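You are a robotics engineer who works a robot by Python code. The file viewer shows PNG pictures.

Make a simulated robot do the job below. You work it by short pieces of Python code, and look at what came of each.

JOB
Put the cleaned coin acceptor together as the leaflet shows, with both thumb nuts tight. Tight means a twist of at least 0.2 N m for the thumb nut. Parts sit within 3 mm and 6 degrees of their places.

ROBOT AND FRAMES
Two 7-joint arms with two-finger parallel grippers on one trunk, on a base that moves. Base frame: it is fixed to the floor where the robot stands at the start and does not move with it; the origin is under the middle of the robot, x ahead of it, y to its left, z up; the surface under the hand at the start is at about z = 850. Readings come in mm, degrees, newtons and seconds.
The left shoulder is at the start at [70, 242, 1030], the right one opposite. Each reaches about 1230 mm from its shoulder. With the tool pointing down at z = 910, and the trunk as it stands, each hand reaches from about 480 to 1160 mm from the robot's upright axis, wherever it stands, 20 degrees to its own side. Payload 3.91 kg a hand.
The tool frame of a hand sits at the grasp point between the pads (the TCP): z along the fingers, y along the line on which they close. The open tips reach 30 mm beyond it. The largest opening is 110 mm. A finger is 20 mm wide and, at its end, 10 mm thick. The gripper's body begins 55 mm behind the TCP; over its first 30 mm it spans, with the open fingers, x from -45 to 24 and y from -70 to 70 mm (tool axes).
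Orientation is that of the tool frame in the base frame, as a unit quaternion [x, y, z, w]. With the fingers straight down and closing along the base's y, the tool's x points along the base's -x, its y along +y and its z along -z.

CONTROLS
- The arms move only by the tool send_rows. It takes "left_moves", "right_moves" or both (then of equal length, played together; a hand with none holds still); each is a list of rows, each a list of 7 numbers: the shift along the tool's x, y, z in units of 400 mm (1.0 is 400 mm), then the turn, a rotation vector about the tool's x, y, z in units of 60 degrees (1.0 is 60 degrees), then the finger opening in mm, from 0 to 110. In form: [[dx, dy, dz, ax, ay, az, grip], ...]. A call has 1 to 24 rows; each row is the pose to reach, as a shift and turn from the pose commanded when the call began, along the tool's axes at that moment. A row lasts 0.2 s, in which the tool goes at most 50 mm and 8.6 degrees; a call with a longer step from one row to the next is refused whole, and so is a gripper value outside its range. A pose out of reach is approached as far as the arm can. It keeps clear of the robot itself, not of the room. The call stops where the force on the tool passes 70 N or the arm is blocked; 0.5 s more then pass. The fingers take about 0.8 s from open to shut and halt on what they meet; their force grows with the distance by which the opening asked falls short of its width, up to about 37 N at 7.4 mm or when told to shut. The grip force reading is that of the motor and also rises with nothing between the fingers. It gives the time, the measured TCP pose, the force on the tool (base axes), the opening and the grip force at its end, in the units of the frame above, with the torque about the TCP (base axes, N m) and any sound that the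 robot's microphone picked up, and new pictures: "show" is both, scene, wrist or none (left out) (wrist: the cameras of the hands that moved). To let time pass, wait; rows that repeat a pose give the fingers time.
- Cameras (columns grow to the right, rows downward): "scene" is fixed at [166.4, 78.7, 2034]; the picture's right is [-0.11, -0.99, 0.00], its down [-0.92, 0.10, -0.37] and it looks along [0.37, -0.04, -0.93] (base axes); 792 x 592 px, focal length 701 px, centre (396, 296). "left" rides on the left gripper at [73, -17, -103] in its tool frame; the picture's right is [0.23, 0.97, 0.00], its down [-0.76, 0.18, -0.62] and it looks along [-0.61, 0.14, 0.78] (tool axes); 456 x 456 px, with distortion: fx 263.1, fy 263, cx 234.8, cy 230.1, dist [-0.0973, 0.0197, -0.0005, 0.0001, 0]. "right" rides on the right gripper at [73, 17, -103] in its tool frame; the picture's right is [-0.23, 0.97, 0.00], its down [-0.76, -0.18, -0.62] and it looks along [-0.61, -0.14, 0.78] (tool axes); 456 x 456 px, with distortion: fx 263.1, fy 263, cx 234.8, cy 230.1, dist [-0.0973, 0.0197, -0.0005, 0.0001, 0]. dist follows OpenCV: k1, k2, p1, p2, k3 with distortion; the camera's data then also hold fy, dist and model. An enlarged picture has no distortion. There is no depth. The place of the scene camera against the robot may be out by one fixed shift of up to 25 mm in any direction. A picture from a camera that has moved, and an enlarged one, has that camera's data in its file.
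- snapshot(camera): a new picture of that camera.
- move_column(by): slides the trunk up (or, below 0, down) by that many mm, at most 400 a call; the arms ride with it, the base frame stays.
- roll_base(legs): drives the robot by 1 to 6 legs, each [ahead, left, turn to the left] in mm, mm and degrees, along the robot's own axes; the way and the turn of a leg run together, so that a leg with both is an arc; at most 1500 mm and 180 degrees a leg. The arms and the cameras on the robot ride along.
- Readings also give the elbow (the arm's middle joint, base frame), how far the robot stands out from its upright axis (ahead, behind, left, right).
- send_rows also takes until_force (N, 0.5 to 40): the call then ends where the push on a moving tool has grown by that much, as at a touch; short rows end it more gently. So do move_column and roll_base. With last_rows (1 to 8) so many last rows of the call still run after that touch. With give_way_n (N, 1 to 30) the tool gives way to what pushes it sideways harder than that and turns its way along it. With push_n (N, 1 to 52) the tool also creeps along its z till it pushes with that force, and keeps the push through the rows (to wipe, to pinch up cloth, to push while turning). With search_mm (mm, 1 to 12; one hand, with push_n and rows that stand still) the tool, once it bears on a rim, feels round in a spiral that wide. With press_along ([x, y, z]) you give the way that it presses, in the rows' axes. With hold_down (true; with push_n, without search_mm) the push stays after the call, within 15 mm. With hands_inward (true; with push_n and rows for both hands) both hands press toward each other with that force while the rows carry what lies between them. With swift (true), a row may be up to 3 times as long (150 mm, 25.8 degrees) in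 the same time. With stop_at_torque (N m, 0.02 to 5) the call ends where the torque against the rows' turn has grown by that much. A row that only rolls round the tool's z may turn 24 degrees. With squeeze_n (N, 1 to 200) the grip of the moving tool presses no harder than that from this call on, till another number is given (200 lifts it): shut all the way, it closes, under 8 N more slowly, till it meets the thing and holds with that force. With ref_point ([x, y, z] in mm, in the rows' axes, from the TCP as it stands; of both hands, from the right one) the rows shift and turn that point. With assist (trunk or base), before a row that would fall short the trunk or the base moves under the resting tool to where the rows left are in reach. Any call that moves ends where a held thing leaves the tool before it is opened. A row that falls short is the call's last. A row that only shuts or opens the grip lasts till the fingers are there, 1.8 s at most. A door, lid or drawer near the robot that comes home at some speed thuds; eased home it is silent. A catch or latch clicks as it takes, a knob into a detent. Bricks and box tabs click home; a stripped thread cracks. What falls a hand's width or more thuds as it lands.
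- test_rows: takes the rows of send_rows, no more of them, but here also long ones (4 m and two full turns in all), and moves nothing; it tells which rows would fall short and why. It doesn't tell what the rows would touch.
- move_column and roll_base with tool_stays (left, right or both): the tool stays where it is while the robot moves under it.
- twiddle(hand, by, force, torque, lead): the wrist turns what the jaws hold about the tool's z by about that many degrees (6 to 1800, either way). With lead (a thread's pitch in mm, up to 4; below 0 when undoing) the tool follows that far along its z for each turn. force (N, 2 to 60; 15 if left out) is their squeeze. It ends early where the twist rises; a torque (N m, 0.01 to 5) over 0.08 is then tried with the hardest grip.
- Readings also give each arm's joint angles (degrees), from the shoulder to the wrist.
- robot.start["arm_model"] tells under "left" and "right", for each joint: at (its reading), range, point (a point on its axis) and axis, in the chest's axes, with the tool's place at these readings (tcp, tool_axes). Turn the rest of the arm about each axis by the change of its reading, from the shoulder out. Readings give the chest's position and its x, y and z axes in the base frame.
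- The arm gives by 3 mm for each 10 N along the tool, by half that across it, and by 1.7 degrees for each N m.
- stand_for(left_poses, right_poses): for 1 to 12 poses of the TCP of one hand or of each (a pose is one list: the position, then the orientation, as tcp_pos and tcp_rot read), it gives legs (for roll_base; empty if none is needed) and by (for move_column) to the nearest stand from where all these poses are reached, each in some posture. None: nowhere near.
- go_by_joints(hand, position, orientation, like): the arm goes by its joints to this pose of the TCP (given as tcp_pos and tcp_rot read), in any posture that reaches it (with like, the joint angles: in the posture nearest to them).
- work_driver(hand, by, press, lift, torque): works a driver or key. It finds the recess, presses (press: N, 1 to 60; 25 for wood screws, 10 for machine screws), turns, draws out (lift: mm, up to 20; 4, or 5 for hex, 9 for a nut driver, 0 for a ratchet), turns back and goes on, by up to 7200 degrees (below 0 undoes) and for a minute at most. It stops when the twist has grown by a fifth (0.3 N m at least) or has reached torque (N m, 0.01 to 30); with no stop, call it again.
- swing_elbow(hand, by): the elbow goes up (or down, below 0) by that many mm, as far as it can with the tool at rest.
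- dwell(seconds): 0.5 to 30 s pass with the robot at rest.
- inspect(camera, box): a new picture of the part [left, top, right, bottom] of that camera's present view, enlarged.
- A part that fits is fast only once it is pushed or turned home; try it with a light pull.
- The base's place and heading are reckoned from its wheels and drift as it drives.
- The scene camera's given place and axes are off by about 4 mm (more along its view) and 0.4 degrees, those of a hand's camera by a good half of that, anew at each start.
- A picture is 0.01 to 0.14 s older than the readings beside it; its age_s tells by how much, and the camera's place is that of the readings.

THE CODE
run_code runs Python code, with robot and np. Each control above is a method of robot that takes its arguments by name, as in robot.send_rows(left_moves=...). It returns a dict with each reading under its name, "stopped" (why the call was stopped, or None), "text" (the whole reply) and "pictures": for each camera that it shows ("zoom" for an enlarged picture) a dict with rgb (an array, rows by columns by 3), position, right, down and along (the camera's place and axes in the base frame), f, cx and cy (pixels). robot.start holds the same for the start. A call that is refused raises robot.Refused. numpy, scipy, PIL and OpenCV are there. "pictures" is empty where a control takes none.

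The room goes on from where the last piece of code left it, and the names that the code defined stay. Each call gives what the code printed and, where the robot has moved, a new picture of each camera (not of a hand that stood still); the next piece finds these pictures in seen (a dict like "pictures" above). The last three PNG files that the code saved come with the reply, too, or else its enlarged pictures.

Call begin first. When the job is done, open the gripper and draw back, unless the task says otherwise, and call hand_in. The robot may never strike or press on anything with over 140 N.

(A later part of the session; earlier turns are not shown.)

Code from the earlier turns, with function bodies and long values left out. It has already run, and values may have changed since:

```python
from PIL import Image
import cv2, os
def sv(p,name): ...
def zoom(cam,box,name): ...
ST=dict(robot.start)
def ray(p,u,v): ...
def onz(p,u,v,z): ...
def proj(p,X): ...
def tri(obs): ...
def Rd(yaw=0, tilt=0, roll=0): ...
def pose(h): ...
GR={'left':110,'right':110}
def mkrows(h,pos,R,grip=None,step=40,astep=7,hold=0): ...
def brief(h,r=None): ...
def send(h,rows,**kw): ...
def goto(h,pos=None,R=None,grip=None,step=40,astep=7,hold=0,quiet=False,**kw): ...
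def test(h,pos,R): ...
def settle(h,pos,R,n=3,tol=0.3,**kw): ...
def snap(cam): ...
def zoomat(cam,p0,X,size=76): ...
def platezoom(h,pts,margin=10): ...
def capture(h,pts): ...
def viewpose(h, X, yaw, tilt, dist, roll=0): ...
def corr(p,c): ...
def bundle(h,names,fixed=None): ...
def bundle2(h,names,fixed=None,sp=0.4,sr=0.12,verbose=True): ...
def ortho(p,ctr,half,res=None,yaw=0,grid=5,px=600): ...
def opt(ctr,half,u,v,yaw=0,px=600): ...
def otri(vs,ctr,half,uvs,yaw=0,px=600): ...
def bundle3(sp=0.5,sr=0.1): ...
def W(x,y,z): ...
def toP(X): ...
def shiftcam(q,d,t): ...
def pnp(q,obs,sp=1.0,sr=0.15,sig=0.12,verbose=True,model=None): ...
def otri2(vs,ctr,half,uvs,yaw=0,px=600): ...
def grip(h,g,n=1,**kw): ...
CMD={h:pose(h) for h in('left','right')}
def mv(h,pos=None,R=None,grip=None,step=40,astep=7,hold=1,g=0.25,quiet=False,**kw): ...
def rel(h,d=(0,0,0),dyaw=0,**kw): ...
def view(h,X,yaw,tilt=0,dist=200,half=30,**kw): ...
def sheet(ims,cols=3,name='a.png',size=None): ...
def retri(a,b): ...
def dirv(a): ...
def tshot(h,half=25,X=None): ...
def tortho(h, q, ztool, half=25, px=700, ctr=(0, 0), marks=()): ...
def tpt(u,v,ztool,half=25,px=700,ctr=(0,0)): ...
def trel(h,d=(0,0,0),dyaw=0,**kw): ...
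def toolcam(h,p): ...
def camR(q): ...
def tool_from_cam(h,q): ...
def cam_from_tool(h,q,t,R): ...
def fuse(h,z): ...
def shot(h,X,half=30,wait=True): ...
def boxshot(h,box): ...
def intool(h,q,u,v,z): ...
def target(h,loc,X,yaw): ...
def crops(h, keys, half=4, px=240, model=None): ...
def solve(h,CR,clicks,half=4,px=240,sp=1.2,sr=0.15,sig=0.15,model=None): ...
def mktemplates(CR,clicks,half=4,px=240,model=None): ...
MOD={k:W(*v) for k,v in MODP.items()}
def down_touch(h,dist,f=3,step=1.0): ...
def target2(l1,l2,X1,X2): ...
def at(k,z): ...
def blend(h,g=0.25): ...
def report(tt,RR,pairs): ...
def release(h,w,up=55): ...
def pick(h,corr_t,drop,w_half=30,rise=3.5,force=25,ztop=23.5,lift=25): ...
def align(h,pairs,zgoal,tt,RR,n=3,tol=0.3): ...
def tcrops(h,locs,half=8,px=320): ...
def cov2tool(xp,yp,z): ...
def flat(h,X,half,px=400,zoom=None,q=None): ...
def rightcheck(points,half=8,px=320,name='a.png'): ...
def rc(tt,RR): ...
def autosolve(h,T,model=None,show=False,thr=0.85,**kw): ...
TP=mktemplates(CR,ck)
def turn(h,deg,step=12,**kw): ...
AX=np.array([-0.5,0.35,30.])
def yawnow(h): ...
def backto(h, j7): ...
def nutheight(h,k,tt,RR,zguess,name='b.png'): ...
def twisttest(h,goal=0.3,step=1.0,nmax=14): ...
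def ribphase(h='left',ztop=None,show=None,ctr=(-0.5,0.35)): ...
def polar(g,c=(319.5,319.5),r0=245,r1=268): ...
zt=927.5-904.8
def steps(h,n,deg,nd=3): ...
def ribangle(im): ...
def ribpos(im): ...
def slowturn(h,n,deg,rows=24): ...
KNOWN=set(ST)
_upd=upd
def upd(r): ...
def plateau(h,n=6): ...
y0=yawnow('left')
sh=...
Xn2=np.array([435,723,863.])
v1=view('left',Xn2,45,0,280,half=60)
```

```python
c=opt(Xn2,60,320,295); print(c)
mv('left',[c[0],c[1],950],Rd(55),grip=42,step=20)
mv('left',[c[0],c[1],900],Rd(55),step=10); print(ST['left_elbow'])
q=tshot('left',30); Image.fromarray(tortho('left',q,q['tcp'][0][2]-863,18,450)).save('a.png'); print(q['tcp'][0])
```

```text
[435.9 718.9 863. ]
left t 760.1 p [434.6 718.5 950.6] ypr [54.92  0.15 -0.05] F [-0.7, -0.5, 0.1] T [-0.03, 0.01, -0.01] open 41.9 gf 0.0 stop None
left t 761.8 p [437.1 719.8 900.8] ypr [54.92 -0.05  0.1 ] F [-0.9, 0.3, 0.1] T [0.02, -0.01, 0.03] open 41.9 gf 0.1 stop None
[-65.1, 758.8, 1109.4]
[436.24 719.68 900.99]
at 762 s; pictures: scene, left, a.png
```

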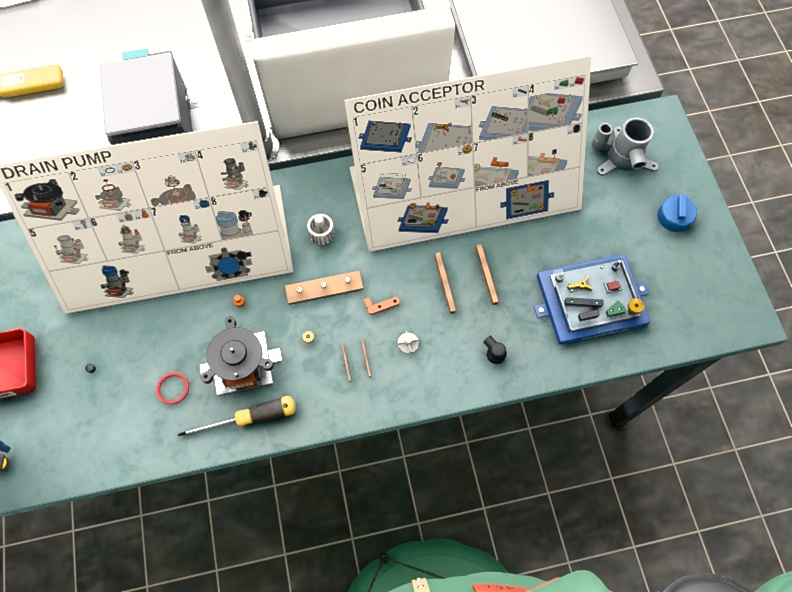

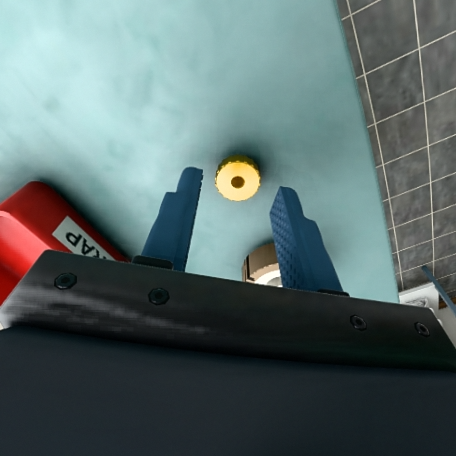

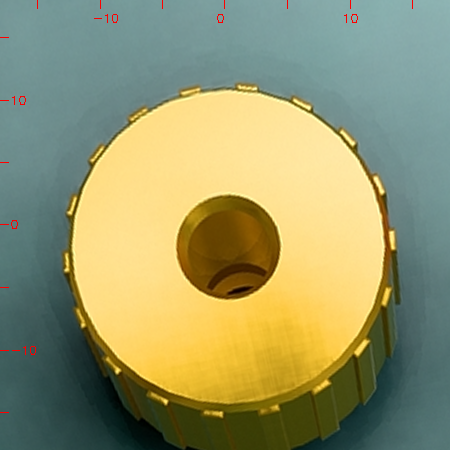

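```python
trel('left',[2.3,-0.65,14],step=6)
r=down_touch('left',12); z0=pose('left')[0][2]
rel('left',[0,0,4.5],step=2,hold=2)
q=tshot('left',30); zt=pose('left')[0][2]-z0+30-13; print(zt)
Image.fromarray(tortho('left',q,zt,18,450)).save('a.png')
```

```text
left t 763.4 p [435.2 718.3 886.5] ypr [54.92  0.    0.  ] F [-1.1, 0.3, 0.5] T [0.0, 0.03, 0.01] open 41.9 gf 0.0 stop None
left t 765.9 p [436.5 715.9 879.3] ypr [54.77  0.    0.  ] F [0.4, 0.6, 0.9] T [-0.05, 0.0, 0.03] open 41.7 gf 0.1 stop stopped in row 10 (left hand): the force on the tool changed by as much as was asked; the commanded pose now lies on the row's line, as far along as the tool got
left t 767.0 p [434.7 717.6 884. ] ypr [54.92  0.05 -0.1 ] F [0.5, -0.3, 0.5] T [0.01, 0.01, -0.04] open 41.8 gf 0.1 stop None
21.700000000000045
at 768 s; pictures: scene, left, a.png
```

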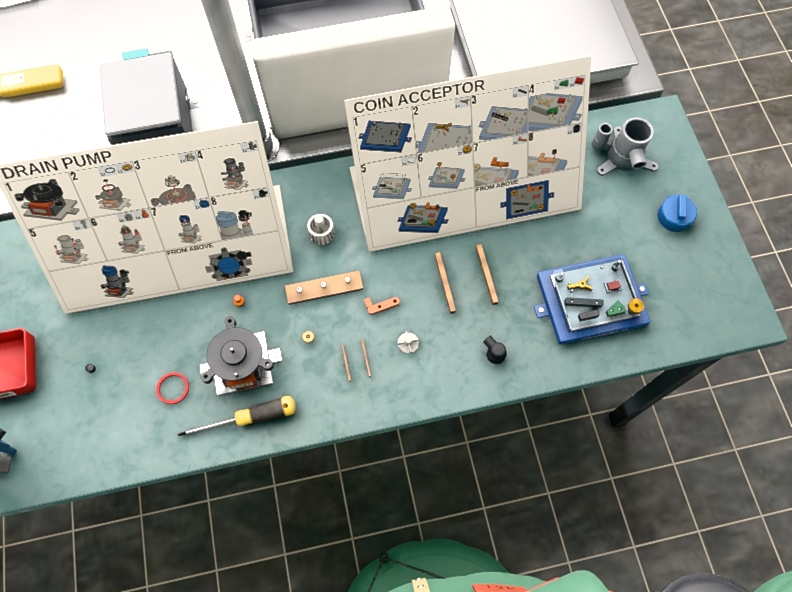

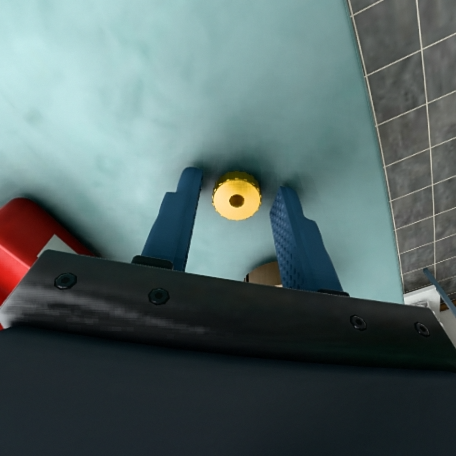

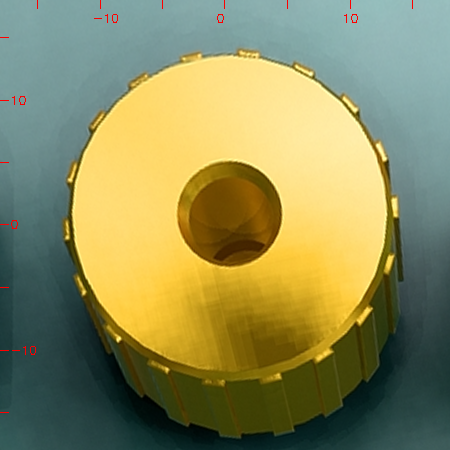

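```python
grip('left',0,n=3,squeeze_n=30); brief('left')
rel('left',[0,0,30],step=10)
q=tshot('left',30); Image.fromarray(tortho('left',q,21.7,18,450)).save('b.png')
mv('left',[440,700,1040],Rd(50))
mv('left',[540,200,1040],Rd(20))
HN=np.array([-0.7,0.35,34.7])
pos,R=target('left',HN,at('studTL',906),40); print(pos)
mv('left',[pos[0],pos[1],1020],R); print(ST['left_elbow'])
mv('left',pos+[0,0,15],R,step=20)
mv('left',pos,R,step=4,until_force=4); print(ST['left_joint angles'],ST['left_elbow'])
CR=crops('left',['pivot','rail1','rail2','post','stopA','stopB','green1','green2'])
```

```text
left t 768.9 p [434.5 717.4 884.4] ypr [54.92  0.31  0.16] F [-0.2, -0.3, 0.5] T [-0.02, -0.01, -0.01] open 24.5 gf 29.3 stop None
left t 769.9 p [434.7 716.9 915.3] ypr [54.92  0.31  0.16] F [-1.3, 0.5, -0.4] T [0.0, 0.01, 0.01] open 24.5 gf 28.7 stop None
left t 771.7 p [ 438.4  702.7 1042.8] ypr [50.57 -0.26  0.01] F [1.0, 0.0, 0.4] T [0.04, -0.01, 0.01] open 24.4 gf 29.6 stop None
left t 775.1 p [ 541.4  200.9 1037.8] ypr [20.28  0.07  0.25] F [-0.6, -0.1, -0.3] T [-0.02, 0.02, -0.04] open 24.4 gf 29.4 stop None
[ 648.72 -275.08  940.7 ]
left t 778.4 p [ 649.  -273.5 1019.8] ypr [40.13  0.04 -0.11] F [0.1, 0.2, -0.3] T [0.0, 0.02, 0.03] open 24.4 gf 28.9 stop None
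[597.4, 217.7, 1327.4]
left t 780.1 p [ 650.8 -274.4  953.3] ypr [40.13  0.    0.  ] F [-0.5, 0.8, -0.5] T [0.02, -0.04, 0.0] open 24.4 gf 29.7 stop None
left t 781.3 p [ 649.9 -275.8  939.5] ypr [40.13  0.    0.  ] F [-0.2, -0.4, -1.3] T [0.04, 0.0, -0.02] open 24.4 gf 29.3 stop None
[100.9, 0.1, -108.2, 93.4, 99.9, -71.1, 130.1] [602.3, 207.6, 1289.8]
green1 out
green2 out
at 782 s; pictures: scene, left, b.png, a.png
```

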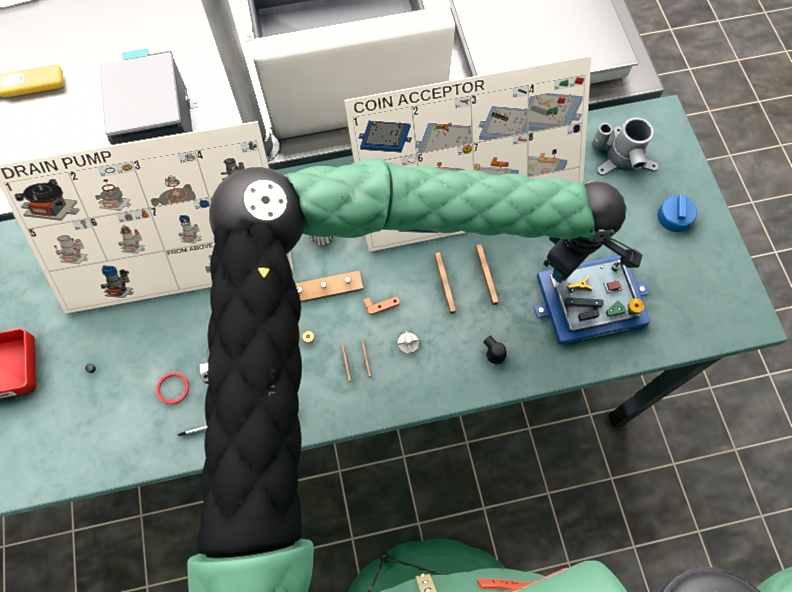

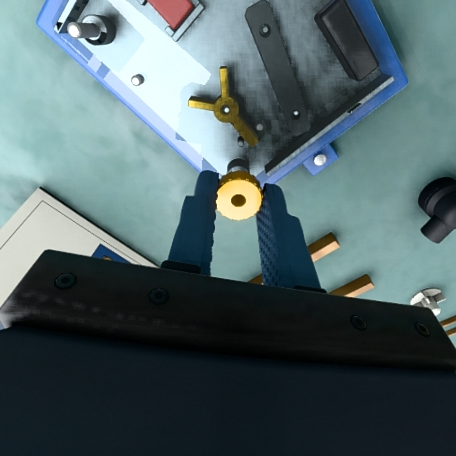

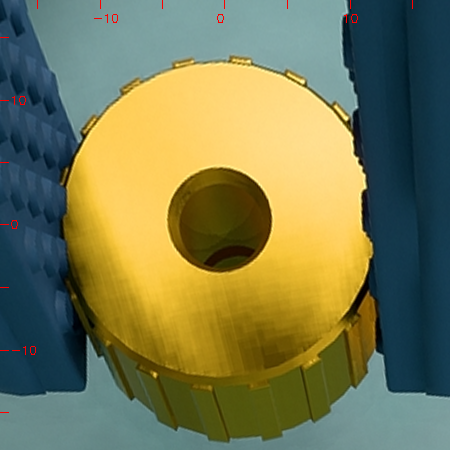

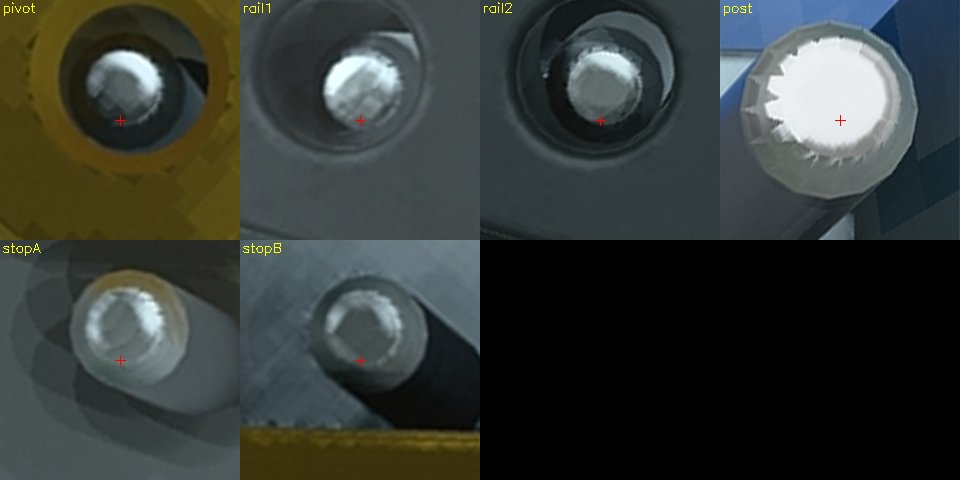

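```python
HN=np.array([-0.45,0.4,34.7])
ck=dict(pivot=(124,87),rail1=(361,91),rail2=(604,87),post=(840,96),stopA=(123,324),stopB=(363,328))
tt,RR=solve('left',CR,ck); TP2=TP; TP=mktemplates(CR,ck)
pairs=[(HN,'studTL')]
tt,RR=align('left',pairs,902,tt,RR,tol=0.6)
d,dy=report(tt,RR,pairs)
r=rel('left',d*0.5+[0,0,-8],step=0.4,until_force=4)
tt,RR=autosolve('left',TP); d,dy=report(tt,RR,pairs); brief('left')
q=tshot('left',30); Image.fromarray(tortho('left',q,21.7,18,400)).save('b.png')
```

```text
d [-1.05  0.07  0.09 -0.07  0.03  0.05] res [ 0.07 -0.02 -0.13  0.03  0.07  0.04 -0.1   0.06  0.1  -0.1  -0.   -0.02]
   off (plate axes) [-0.41 -0.83] z 905.06
   correction [0.32 0.86 0.  ] 0 tilt [40.14  0.13 -0.03]
scores [0.97, 0.97, 0.98, 0.99, 0.98, 0.65]
d [-0.46 -1.48  0.34 -0.09  0.02  0.07] res [ 0.04 -0.01 -0.13  0.04  0.07  0.01 -0.09  0.06  0.1  -0.11]
   off (plate axes) [0.3  0.34] z 903.52
   correction [-0.26 -0.36  0.  ] 0 tilt [40.16  0.13 -0.03]
scores [0.96, 0.97, 0.97, 0.99, 0.98, 0.63]
d [-0.72 -0.98 -0.05 -0.07  0.02  0.03] res [ 0.08 -0.04 -0.14  0.06  0.06  0.01 -0.08  0.05  0.08 -0.09]
   off (plate axes) [0.5  0.38] z 902.8
   correction [-0.46 -0.43  0.  ] 0 tilt [40.15  0.14 -0.  ]
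scores [0.98, 0.96, 0.98, 0.99, 0.98, 0.64]
d [-0.94 -1.37  0.1  -0.09  0.03  0.02] res [ 0.04 -0.08 -0.11  0.05  0.1   0.06 -0.1   0.06  0.07 -0.11]
   off (plate axes) [-0.89 -0.6 ] z 901.68
   correction [0.82 0.68 0.  ] 0 tilt [40.15  0.13 -0.05]
   off (plate axes) [-0.89 -0.6 ] z 901.68
   correction [0.82 0.68 0.  ] 0 tilt [40.15  0.13 -0.05]
  NEW KEY stopped in row 16 (left hand) the force on the tool changed by as much as was asked; the commanded pose now lies on the row's line, as far along as the tool got
left t 789.3 p [ 649.9 -272.7  931.9] ypr [40.13  0.11  0.04] F [-1.0, 2.3, -2.8] T [0.02, 0.01, 0.01] open 24.0 gf 28.9 stop stopped in row 16 (left hand): the force on the tool changed by as much as was asked; the commanded pose now lies on the row's line, as far along as the tool got
scores [0.96, 0.97, 0.98, 0.99, 0.97, 0.63]
d [-0.53 -1.54  0.15 -0.09  0.01  0.05] res [ 0.04 -0.06 -0.11  0.02  0.08  0.07 -0.11  0.06  0.09 -0.11]
   off (plate axes) [ 0.03 -0.  ] z 896.49
   correction [-0.03  0.    0.  ] 0 tilt [40.19  0.19  0.03]
left t 789.8 p [ 649.9 -272.7  931.9] ypr [40.13  0.11  0.04] F [-1.2, 3.2, -1.9] T [0.02, 0.03, 0.07] open 24.0 gf 28.7 stop None
at 790 s; pictures: scene, left, b.png
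```

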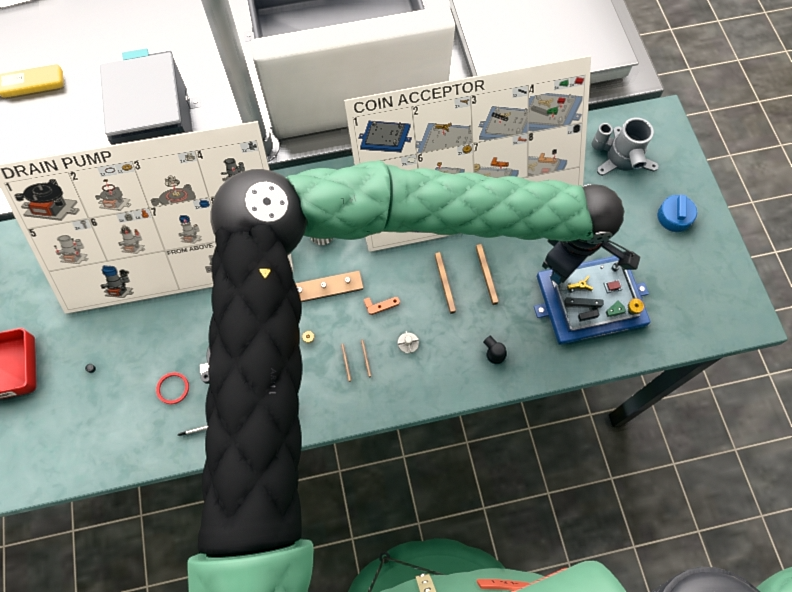

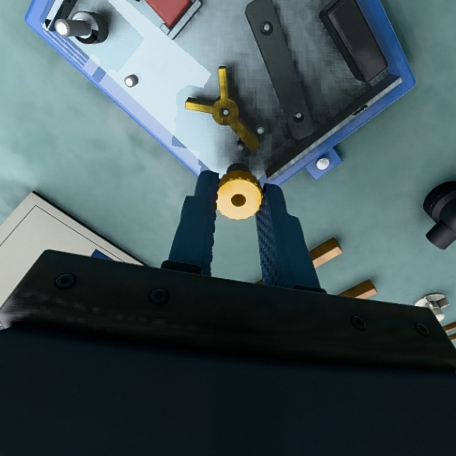

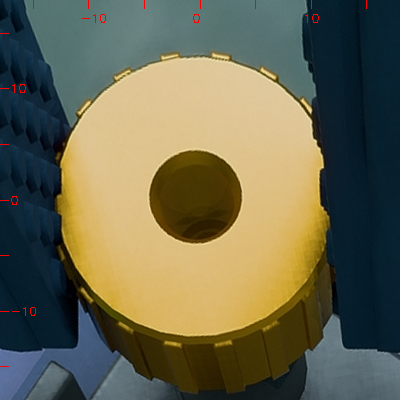

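```python
tot=0
for i in range(3):
    r=turn('left',60,step=10,push_n=3,hold_down=True,stop_at_torque=0.15); tot+=60
    if r['stopped']: break
grip('left',34,n=3); CMD['left']=pose('left')
turn('left',-90,step=15); turn('left',-90,step=15)
TP.pop('stopB')
tt,RR=autosolve('left',TP); d,dy=report(tt,RR,[(AX,'studTL')])
nutheight('left','studTL',tt,RR,909)
print(ST['left_elbow'])
```

```text
left t 792.0 p [ 649.7 -273.8  930.4] ypr [-19.92   0.06   0.34] F [-1.2, 1.8, 3.5] T [-0.01, -0.03, 0.02] open 23.1 gf 26.1 stop None
left t 793.6 p [ 649.2 -274.1  930.2] ypr [-79.86   0.23   0.1 ] F [-3.9, -0.2, 1.6] T [-0.02, -0.03, 0.03] open 23.1 gf 25.2 stop None
left t 795.2 p [ 648.7 -273.6  930.7] ypr [-140.12    0.04   -0.11] F [-5.0, 1.6, 1.7] T [-0.06, -0.01, 0.06] open 23.1 gf 25.4 stop None
left t 798.4 p [ 648.6 -273.8  928.4] ypr [-49.8    0.36  -0.04] F [-1.2, 0.2, -0.2] T [0.03, -0.02, -0.01] open 34.2 gf 0.1 stop None
left t 800.8 p [ 648.4 -274.9  929.1] ypr [39.88 -0.01  0.36] F [-0.1, -0.1, -0.9] T [0.0, 0.01, 0.01] open 34.2 gf 0.0 stop None
scores [0.93, 0.94, 0.97, 0.99, 0.9]
d [-0.04 -1.04 -0.18 -0.09  0.    0.08] res [ 0.05 -0.05 -0.12  0.01  0.07  0.07 -0.1   0.06  0.1  -0.11]
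   off (plate axes) [ 0.32 -0.37] z 898.63
   correction [-0.35  0.33  0.  ] 0 tilt [40.    0.04  0.29]
a point 1 mm lower shows at px offset [6.2  5.23]
[610.2, 221.1, 1225.3]
at 802 s; pictures: scene, left, b.png
```

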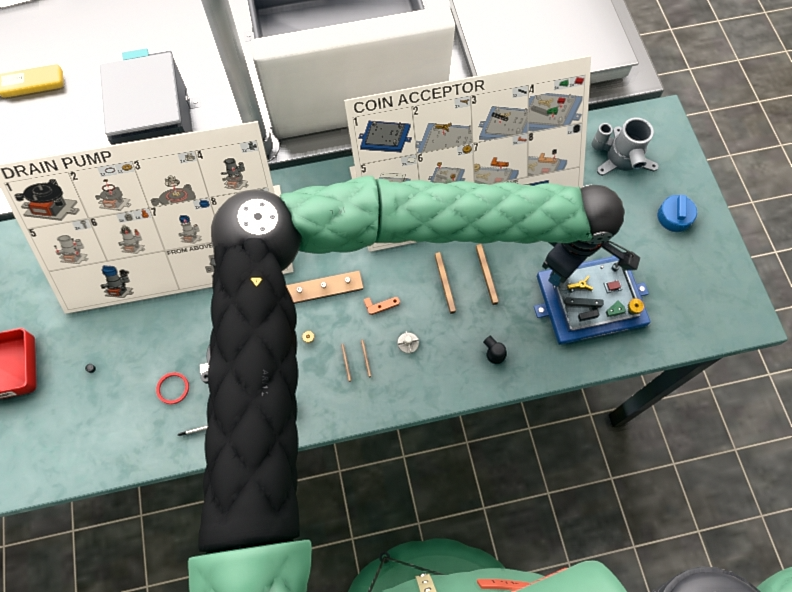

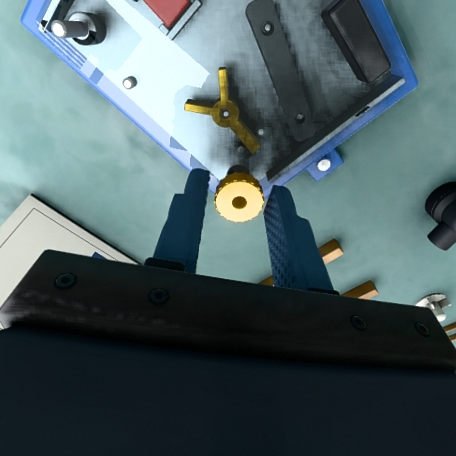

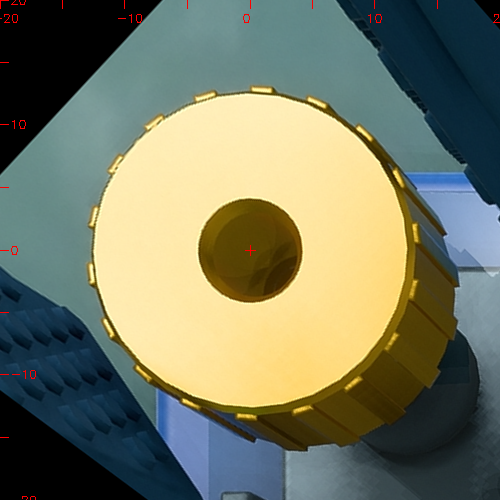

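```python
r=upd(robot.swing_elbow(hand='left',by=100)); CMD['left']=pose('left')
r=upd(robot.twiddle(hand='left',by=1080,force=15,torque=0.05,lead=1.0)); print(r['text'][-200:]); CMD['left']=pose('left'); GR['left']=ST['left_opening']; print(ST['left_elbow'],ST['left_joint angles'])
r=upd(robot.swing_elbow(hand='left',by=200)); CMD['left']=pose('left')
backto('left',130)
tt,RR=autosolve('left',TP,thr=0.8); d,dy=report(tt,RR,[(AX,'studTL')])
nutheight('left','studTL',tt,RR,906)
```

```text
0.3, -0.2]
stands out: [719.0, 270.0, 310.0, 870.0]
chest position: [9.5, -6.8, 1197.4]
chest axes: [[1.0, 0.0, -0.0078], [0.0, 1.0, 0.0058], [0.0078, -0.0058, 1.0]]
fingers rolled: 1080.0
strokes: 7
[581.2, 215.1, 1016.1] [69.6, 1.2, -76.1, 93.0, 69.5, -103.6, -53.8]
left t 868.9 p [ 650.  -274.4  924. ] ypr [-50.57   0.15   0.31] F [-0.3, -0.3, -0.8] T [0.05, 0.01, 0.0] open 37.6 gf 0.0 stop None
left t 870.6 p [ 649.8 -276.1  926.1] ypr [39.15  0.1   0.4 ] F [-0.3, -1.3, 0.3] T [0.02, -0.02, 0.02] open 37.6 gf 0.1 stop None
scores [0.92, 0.95, 0.97, 0.97, 0.88]
d [-0.1  -0.12  0.43 -0.07  0.01  0.06] res [ 0.05 -0.04 -0.12  0.04  0.06  0.01 -0.08  0.07  0.09 -0.08]
   off (plate axes) [-0.08 -0.08] z 896.25
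   correction [0.07 0.09 0.  ] 0 tilt [38.87  0.18  0.36]
a point 1 mm lower shows at px offset [6.02 5.33]
at 872 s; pictures: scene, left, b.png
```

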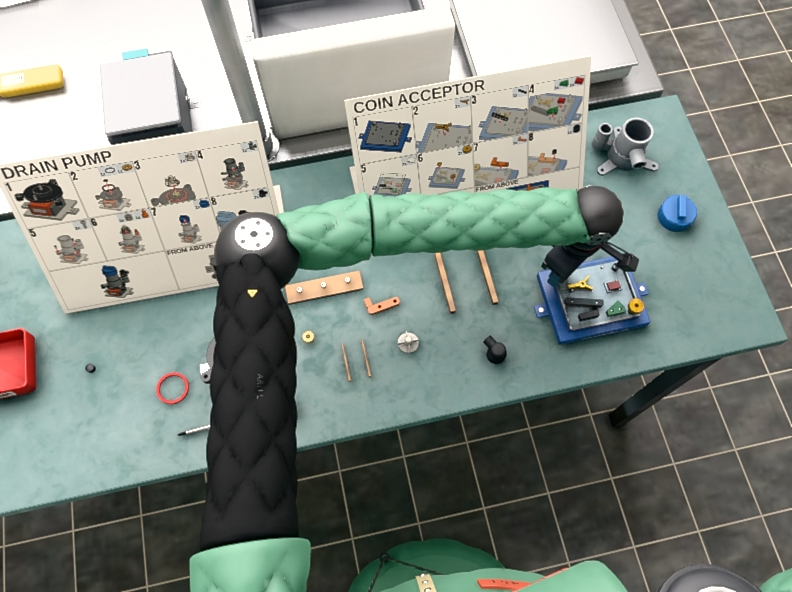

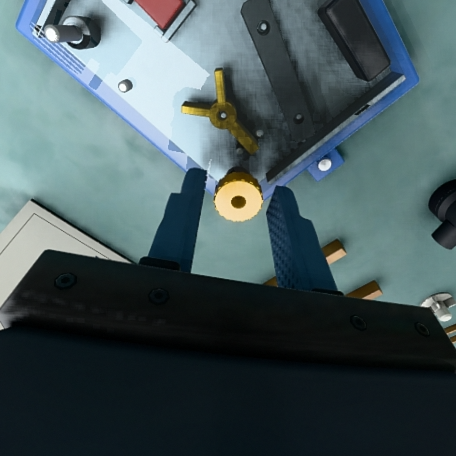

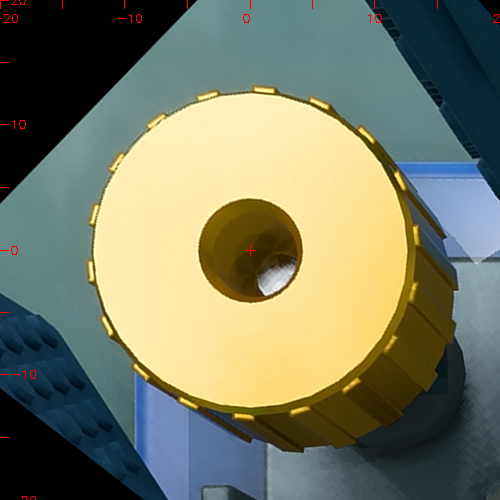

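```python
r=upd(robot.swing_elbow(hand='left',by=120)); CMD['left']=pose('left'); print(ST['left_elbow'])
grip('left',0,n=3,squeeze_n=200); brief('left')
ANG=0
def runon(h,total,chunk=45,step=4,thr=0.09):
    global ANG
    while total>0:
        y0=yawnow(h); n=int(np.ceil(chunk/step))
        r=send(h,[[0,0,chunk*i/n/360/400,0,0,chunk*i/n/60,0] for i in range(1,n+1)],stop_at_torque=thr)
        a=(y0-yawnow(h)+180)%360-180; ANG+=a; total-=chunk
        print('%.1f'%ANG,ST[h+'_torque'],ST[h+'_force'],ST[h+'_opening'],ST[h+'_joint angles'][6],r['stopped'])
        if r['stopped']: break
    CMD[h]=pose(h); return r
r=runon('left',270)
```

```text
[611.4, 227.1, 1171.7]
left t 873.9 p [ 649.5 -276.   926.1] ypr [38.79 -0.11 -0.04] F [-0.5, 0.1, 0.2] T [-0.03, 0.0, 0.01] open 23.2 gf 36.9 stop None
44.6 [0.02, -0.05, 0.0] [2.9, 2.2, 1.0] 23.2 85.0 None
90.0 [-0.03, -0.03, 0.02] [3.1, -1.2, 2.0] 23.2 39.8 None
134.7 [-0.01, -0.03, 0.07] [0.8, -4.5, 1.3] 23.2 -4.9 None
179.5 [-0.02, -0.01, 0.13] [-0.5, -4.2, 5.7] 23.2 -49.8 None
  NEW KEY stopped in row 7 (left hand) the torque grew by the amount asked; the commanded pose is now the measured one
203.9 [0.01, 0.03, -0.13] [-2.0, -1.4, -0.3] 23.2 -74.2 stopped in row 7 (left hand): the torque grew by the amount asked; the commanded pose is now the measured one
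at 890 s; pictures: scene, left
```

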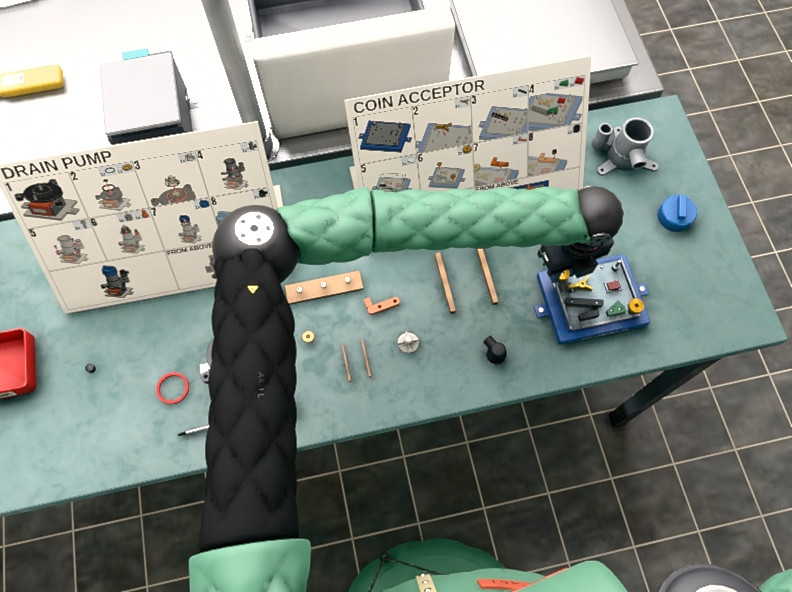

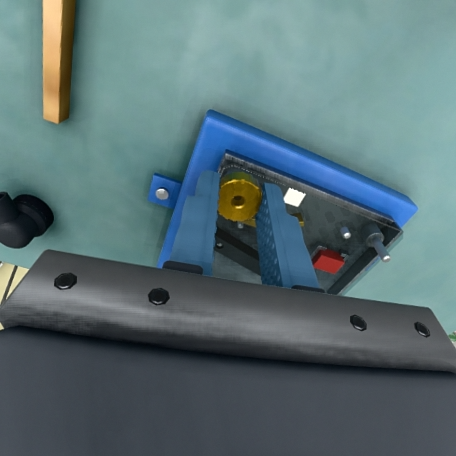

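```python
zt=926-905.3
def mapon(h,n,deg=10,rows=24,thr=0.5):
    global ANG
    for i in range(n):
        y0=yawnow(h)
        r=send(h,[[0,0,0,0,0,deg*j/rows/60,0] for j in range(1,rows+1)],stop_at_torque=thr); T=ST[h+'_torque'][2]
        pl=plateau(h,4); ANG+=(y0-yawnow(h)+180)%360-180
        sh=[]; ribphase(ztop=zt,show=sh)
        print('%.1f end %.2f plateau %.3f rib %.1f'%(ANG,T,pl,ribpos(sh[0])),ST[h+'_opening'],ST[h+'_force'],ST[h+'_joint angles'][6],r['stopped'])
        if r['stopped']: break
    CMD[h]=pose(h); sheet(sh,1,size=300)
mapon('left',1,2,8)
mapon('left',4,10)
```

```text
205.7 end 0.12 plateau 0.053 rib -2.6 23.2 [-1.7, 0.2, 0.1] -75.9 None
215.8 end 0.21 plateau 0.055 rib -3.2 23.3 [0.4, -4.8, -0.4] -86.1 None
225.6 end 0.14 plateau 0.062 rib -3.3 23.3 [-1.1, -4.9, -0.2] -95.8 None
235.6 end 0.22 plateau 0.077 rib -3.1 23.3 [-1.1, 3.5, 0.7] -106.0 None
245.4 end 0.20 plateau 0.090 rib -3.6 23.3 [-1.1, -0.5, 0.4] -115.7 None
at 932 s; pictures: scene, left, a.png
```

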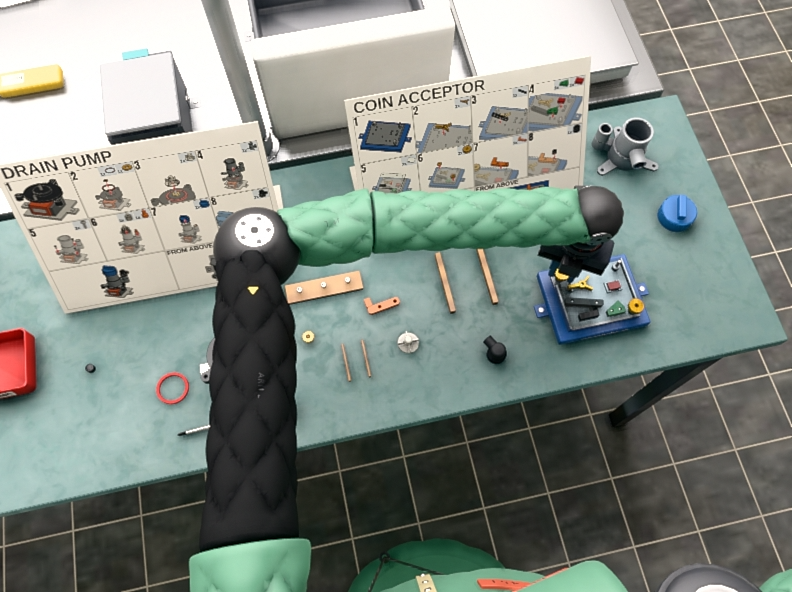

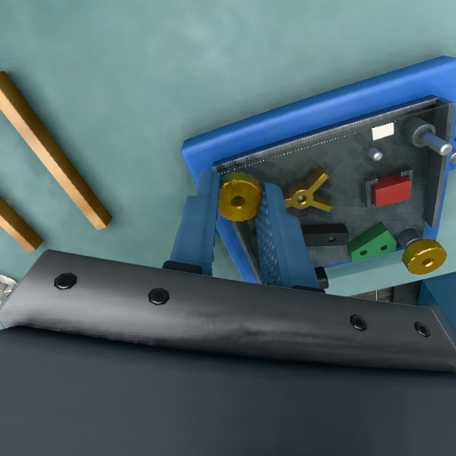

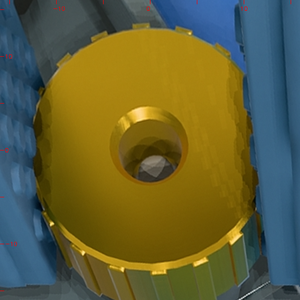

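```python
grip('left',34,n=3); CMD['left']=pose('left')
turn('left',-90,step=15); turn('left',-90,step=15)
r=upd(robot.swing_elbow(hand='left',by=60)); CMD['left']=pose('left')
grip('left',0,n=3); brief('left')
for thr in(0.2,0.26,0.32,0.38):
    y0=yawnow('left'); sh=[]; ribphase(ztop=zt,show=sh); T0=upd(robot.dwell(seconds=1.5))['left_torque'][2]
    r=send('left',[[0,0,0,0,0,3*j/60,0] for j in range(1,25)],stop_at_torque=thr)
    a=(y0-yawnow('left')+180)%360-180; ANG+=a; ribphase(ztop=zt,show=sh)
    print('thr',thr,'T0',T0,'turned %.1f total %.1f'%(a,ANG),'rib',[round(ribpos(i),1) for i in sh],ST['left_opening'],r['stopped'])
CMD['left']=pose('left'); sheet(sh,2,size=300)
```

```text
left t 934.8 p [ 648.8 -273.   925.5] ypr [-116.82   -0.16    0.04] F [-0.7, 1.8, 0.2] T [-0.02, 0.01, -0.03] open 34.2 gf 0.1 stop None
left t 936.3 p [ 648.7 -273.1  925.9] ypr [-26.93   0.31  -0.19] F [-0.2, -0.6, 0.3] T [-0.02, 0.01, -0.02] open 34.2 gf 0.0 stop None
left t 939.1 p [ 649.4 -273.3  925.2] ypr [-27.07   0.25   0.06] F [3.2, -1.8, -0.8] T [-0.01, -0.01, 0.06] open 23.0 gf 37.1 stop None
thr 0.2 T0 0.04 turned 2.0 total 247.4 rib [np.float64(-4.4), np.float64(-3.0)] 23.0 stopped in row 3 (left hand): the torque grew by the amount asked; the commanded pose is now the measured one
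thr 0.26 T0 -0.02 turned 1.5 total 248.9 rib [np.float64(-3.0), np.float64(-2.6)] 22.9 stopped in row 3 (left hand): the torque grew by the amount asked; the commanded pose is now the measured one
thr 0.32 T0 -0.02 turned 11.5 total 260.4 rib [np.float64(-2.7), np.float64(-2.9)] 22.9 stopped in row 6 (left hand): the torque grew by the amount asked; the commanded pose is now the measured one
thr 0.38 T0 0.0 turned 22.3 total 282.7 rib [np.float64(-2.9), np.float64(-2.7)] 22.9 stopped in row 10 (left hand): the torque grew by the amount asked; the commanded pose is now the measured one
at 953 s; pictures: scene, left, a.png
```

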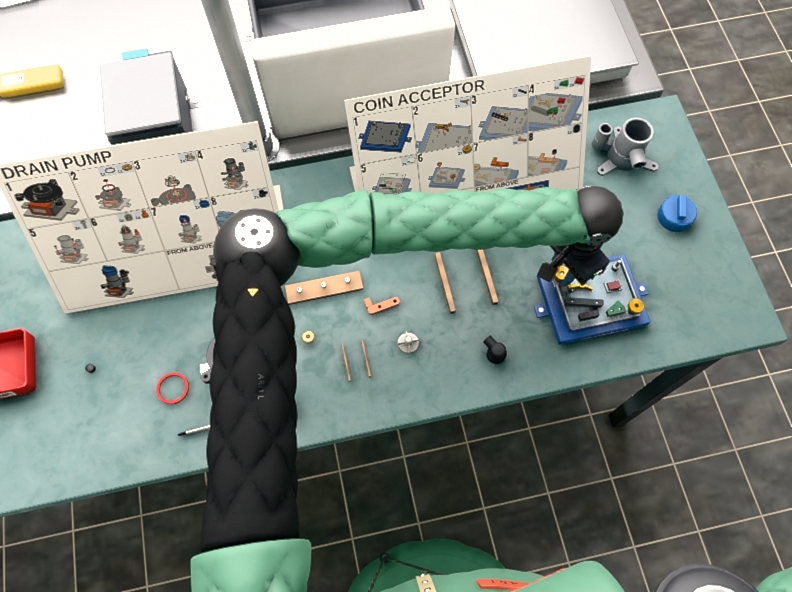

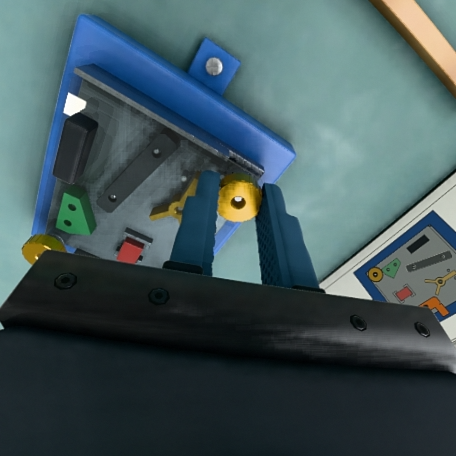

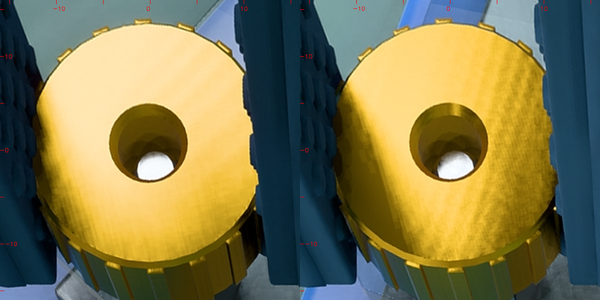

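```python
y0=yawnow('left'); T0=upd(robot.dwell(seconds=1.5))['left_torque'][2]
r=send('left',[[0,0,0,0,0,2*j/60,0] for j in range(1,16)],stop_at_torque=0.42); ANG+=(y0-yawnow('left')+180)%360-180; print(T0,ANG,r['stopped'])
mapon('left',1,2,8)
release('left',36,up=45)
pos,R=target('left',AX,at('studBR',935),-67)
mv('left',[CMD['left'][0][0],CMD['left'][0][1],pos[2]+5],R)
mv('left',pos,R,step=20,grip=40)
pos,R=target('left',AX,at('studBR',910),-67); mv('left',pos,R,step=6,until_force=4)
TPtl=TP; TP=TP2
tt,RR=autosolve('left',TP,thr=0.8); d,dy=report(tt,RR,[(AX,'studBR')]); print(ST['left_elbow'])
nutheight('left','studBR',tt,RR,904.7)
```

```text
-0.07 295.7286529230367 stopped in row 8 (left hand): the torque grew by the amount asked; the commanded pose is now the measured one
297.4 end 0.30 plateau 0.105 rib -3.8 23.0 [3.5, -1.0, 0.3] 11.9 None
left t 964.9 p [ 648.  -273.3  925.5] ypr [-79.13   0.26  -0.22] F [0.0, -0.1, 0.3] T [0.03, 0.01, -0.05] open 36.1 gf 0.0 stop None
left t 967.5 p [ 649.8 -274.   970.7] ypr [-79.13   0.34  -0.13] F [0.2, 0.3, -0.2] T [0.0, -0.01, 0.02] open 36.1 gf 0.0 stop None
left t 968.5 p [ 649.1 -273.3  969.4] ypr [-67.    -0.16  -0.03] F [0.5, -0.5, 0.1] T [0.01, -0.01, 0.0] open 36.1 gf 0.2 stop None
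left t 971.4 p [ 571.4 -390.7  965.5] ypr [-67.    -0.06  -0.1 ] F [-0.3, 0.4, 0.9] T [0.02, -0.01, -0.01] open 40.1 gf 0.1 stop None
left t 972.8 p [ 571.1 -392.2  940.3] ypr [-67.    -0.06  -0.1 ] F [-1.2, 0.5, 0.1] T [0.03, -0.02, 0.01] open 40.1 gf 0.1 stop None
scores [0.99, 0.99, 1.0, 0.99, 0.99, 0.56, 0.99, 0.91]
d [ 0.27  0.5   0.01  0.06  0.04 -0.04] res [-0.07 -0.07  0.12  0.08 -0.04 -0.01 -0.05 -0.01  0.01 -0.06  0.01  0.03  0.03  0.04]
   off (plate axes) [-0.6  -0.85] z 910.16
   correction [0.51 0.91 0.  ] 0 tilt [-67.03   0.11  -0.11]
[594.9, 113.7, 1174.4]
a point 1 mm lower shows at px offset [-5.96  3.8 ]
at 974 s; pictures: scene, left, b.png
```

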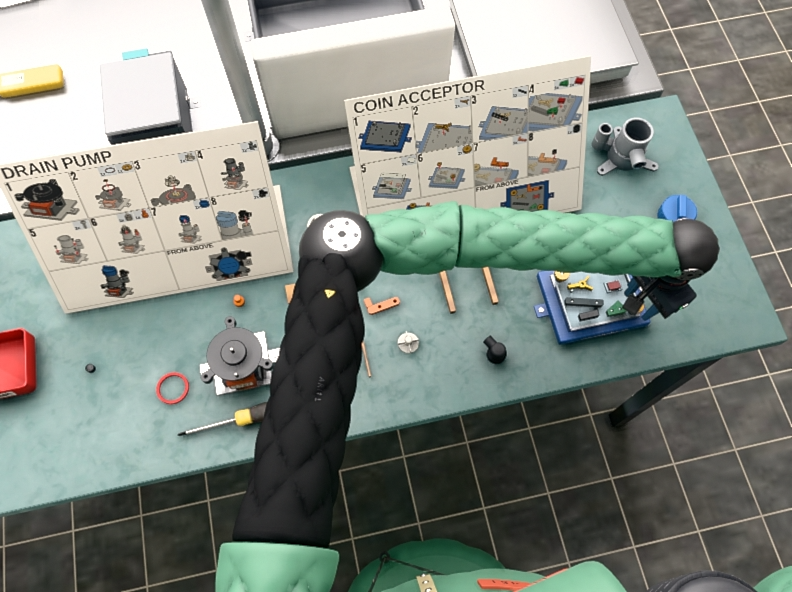

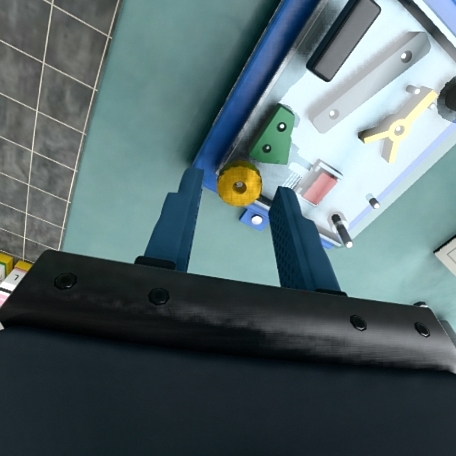

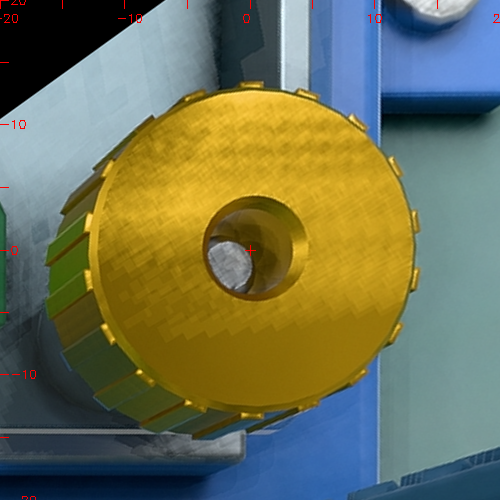

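```python
r=upd(robot.swing_elbow(hand='left',by=100))
rel('left',d*0.8+[0,0,-13.5],-7,step=3,until_force=4)
grip('left',0,n=3); brief('left')
zt=pose('left')[0][2]-905
for thr in(0.26,0.34):
    y0=yawnow('left'); sh=[]; ribphase(ztop=zt,show=sh); T0=upd(robot.dwell(seconds=1.5))['left_torque'][2]
    r=send('left',[[0,0,0,0,0,2*j/60,0] for j in range(1,16)],stop_at_torque=thr)
    a=(y0-yawnow('left')+180)%360-180; ribphase(ztop=zt,show=sh)
    print('thr',thr,'T0',T0,'turned %.1f'%a,'rib',[round(ribpos(i),1) for i in sh],ST['left_opening'],r['stopped'])
ANG=0; mapon('left',1,2,8)
```

```text
left t 976.8 p [ 572.4 -390.7  926.5] ypr [-73.9   -0.07  -0.09] F [-0.9, 0.0, -0.3] T [0.0, 0.01, 0.05] open 40.1 gf 0.0 stop None
left t 978.0 p [ 572.2 -390.8  926.8] ypr [-73.9    0.02  -0.16] F [-2.7, -0.1, 0.7] T [0.03, 0.01, 0.05] open 23.4 gf 37.1 stop None
  NEW KEY stopped in row 2 (left hand) the torque grew by the amount asked; the commanded pose is now the measured one
thr 0.26 T0 0.07 turned 0.1 rib [np.float64(0.2), np.float64(0.6)] 23.4 stopped in row 2 (left hand): the torque grew by the amount asked; the commanded pose is now the measured one
  NEW KEY stopped in row 2 (left hand) the torque grew by the amount asked; the commanded pose is now the measured one
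thr 0.34 T0 0.04 turned 0.2 rib [np.float64(0.6), np.float64(0.8)] 23.1 stopped in row 2 (left hand): the torque grew by the amount asked; the commanded pose is now the measured one
1.6 end 0.38 plateau 0.158 rib 0.7 23.1 [-1.3, -0.2, 2.0] 21.0 None
at 989 s; pictures: scene, left, a.png
```

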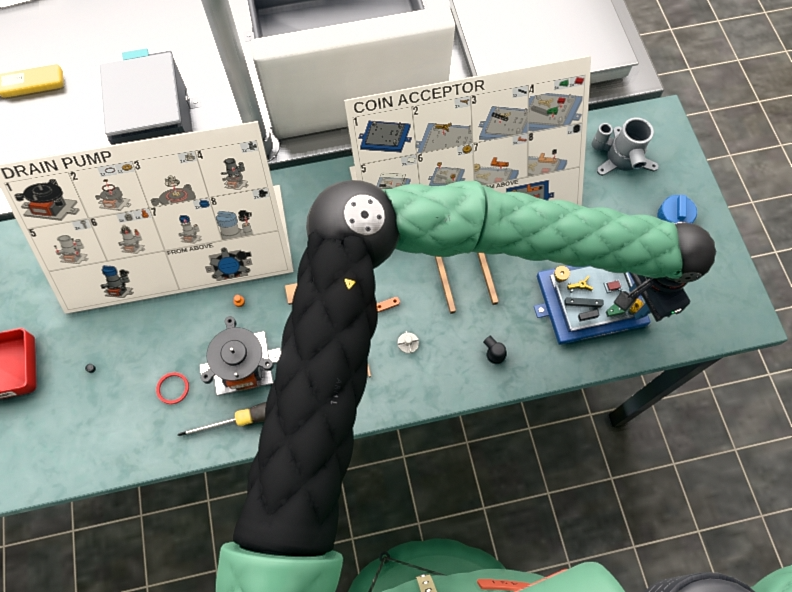

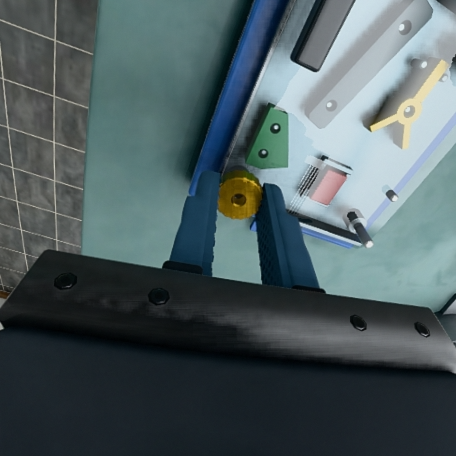

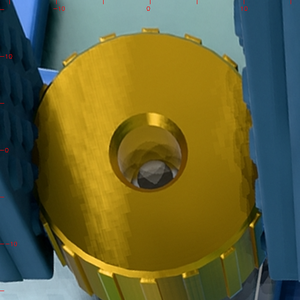

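```python
release('left',38,up=50)
grip('left',90)
MOD['cpin']=W(20.1,-42,898.3)
pos,R=viewpose('left',W(0,-45,895),-70,0,215); mv('left',pos,R)
CRa=crops('left',['pivot','rail2','post','green1','green2','stopA','cpin']); Image.open('a.png').save('b.png')
pos,R=viewpose('left',W(0,-45,895),45,0,215); mv('left',pos,R)
CRb=crops('left',['pivot','rail2','post','green1','green2','stopA','cpin']); Image.open('a.png').save('c.png'); os.remove('a.png')
```

```text
left t 990.1 p [ 573.8 -391.2  926.1] ypr [-76.19   0.59  -0.17] F [0.2, 0.6, 0.1] T [-0.01, -0.02, -0.02] open 38.2 gf 0.0 stop None
left t 992.2 p [ 573.2 -390.3  975.5] ypr [-76.19   0.59  -0.17] F [0.6, 0.1, -0.2] T [-0.03, 0.01, -0.02] open 38.2 gf 0.1 stop None
left t 994.2 p [ 616.6 -337.4  979.6] ypr [-70.62  -0.13  -0.19] F [-0.3, -0.2, -0.2] T [0.01, 0.0, -0.03] open 89.4 gf 0.1 stop None
left t 998.6 p [ 627.4 -383.6  981. ] ypr [44.77  0.11  0.04] F [0.1, 0.0, -0.5] T [0.01, 0.0, 0.02] open 89.4 gf 0.2 stop None
at 999 s; pictures: scene, left, b.png, c.png
```

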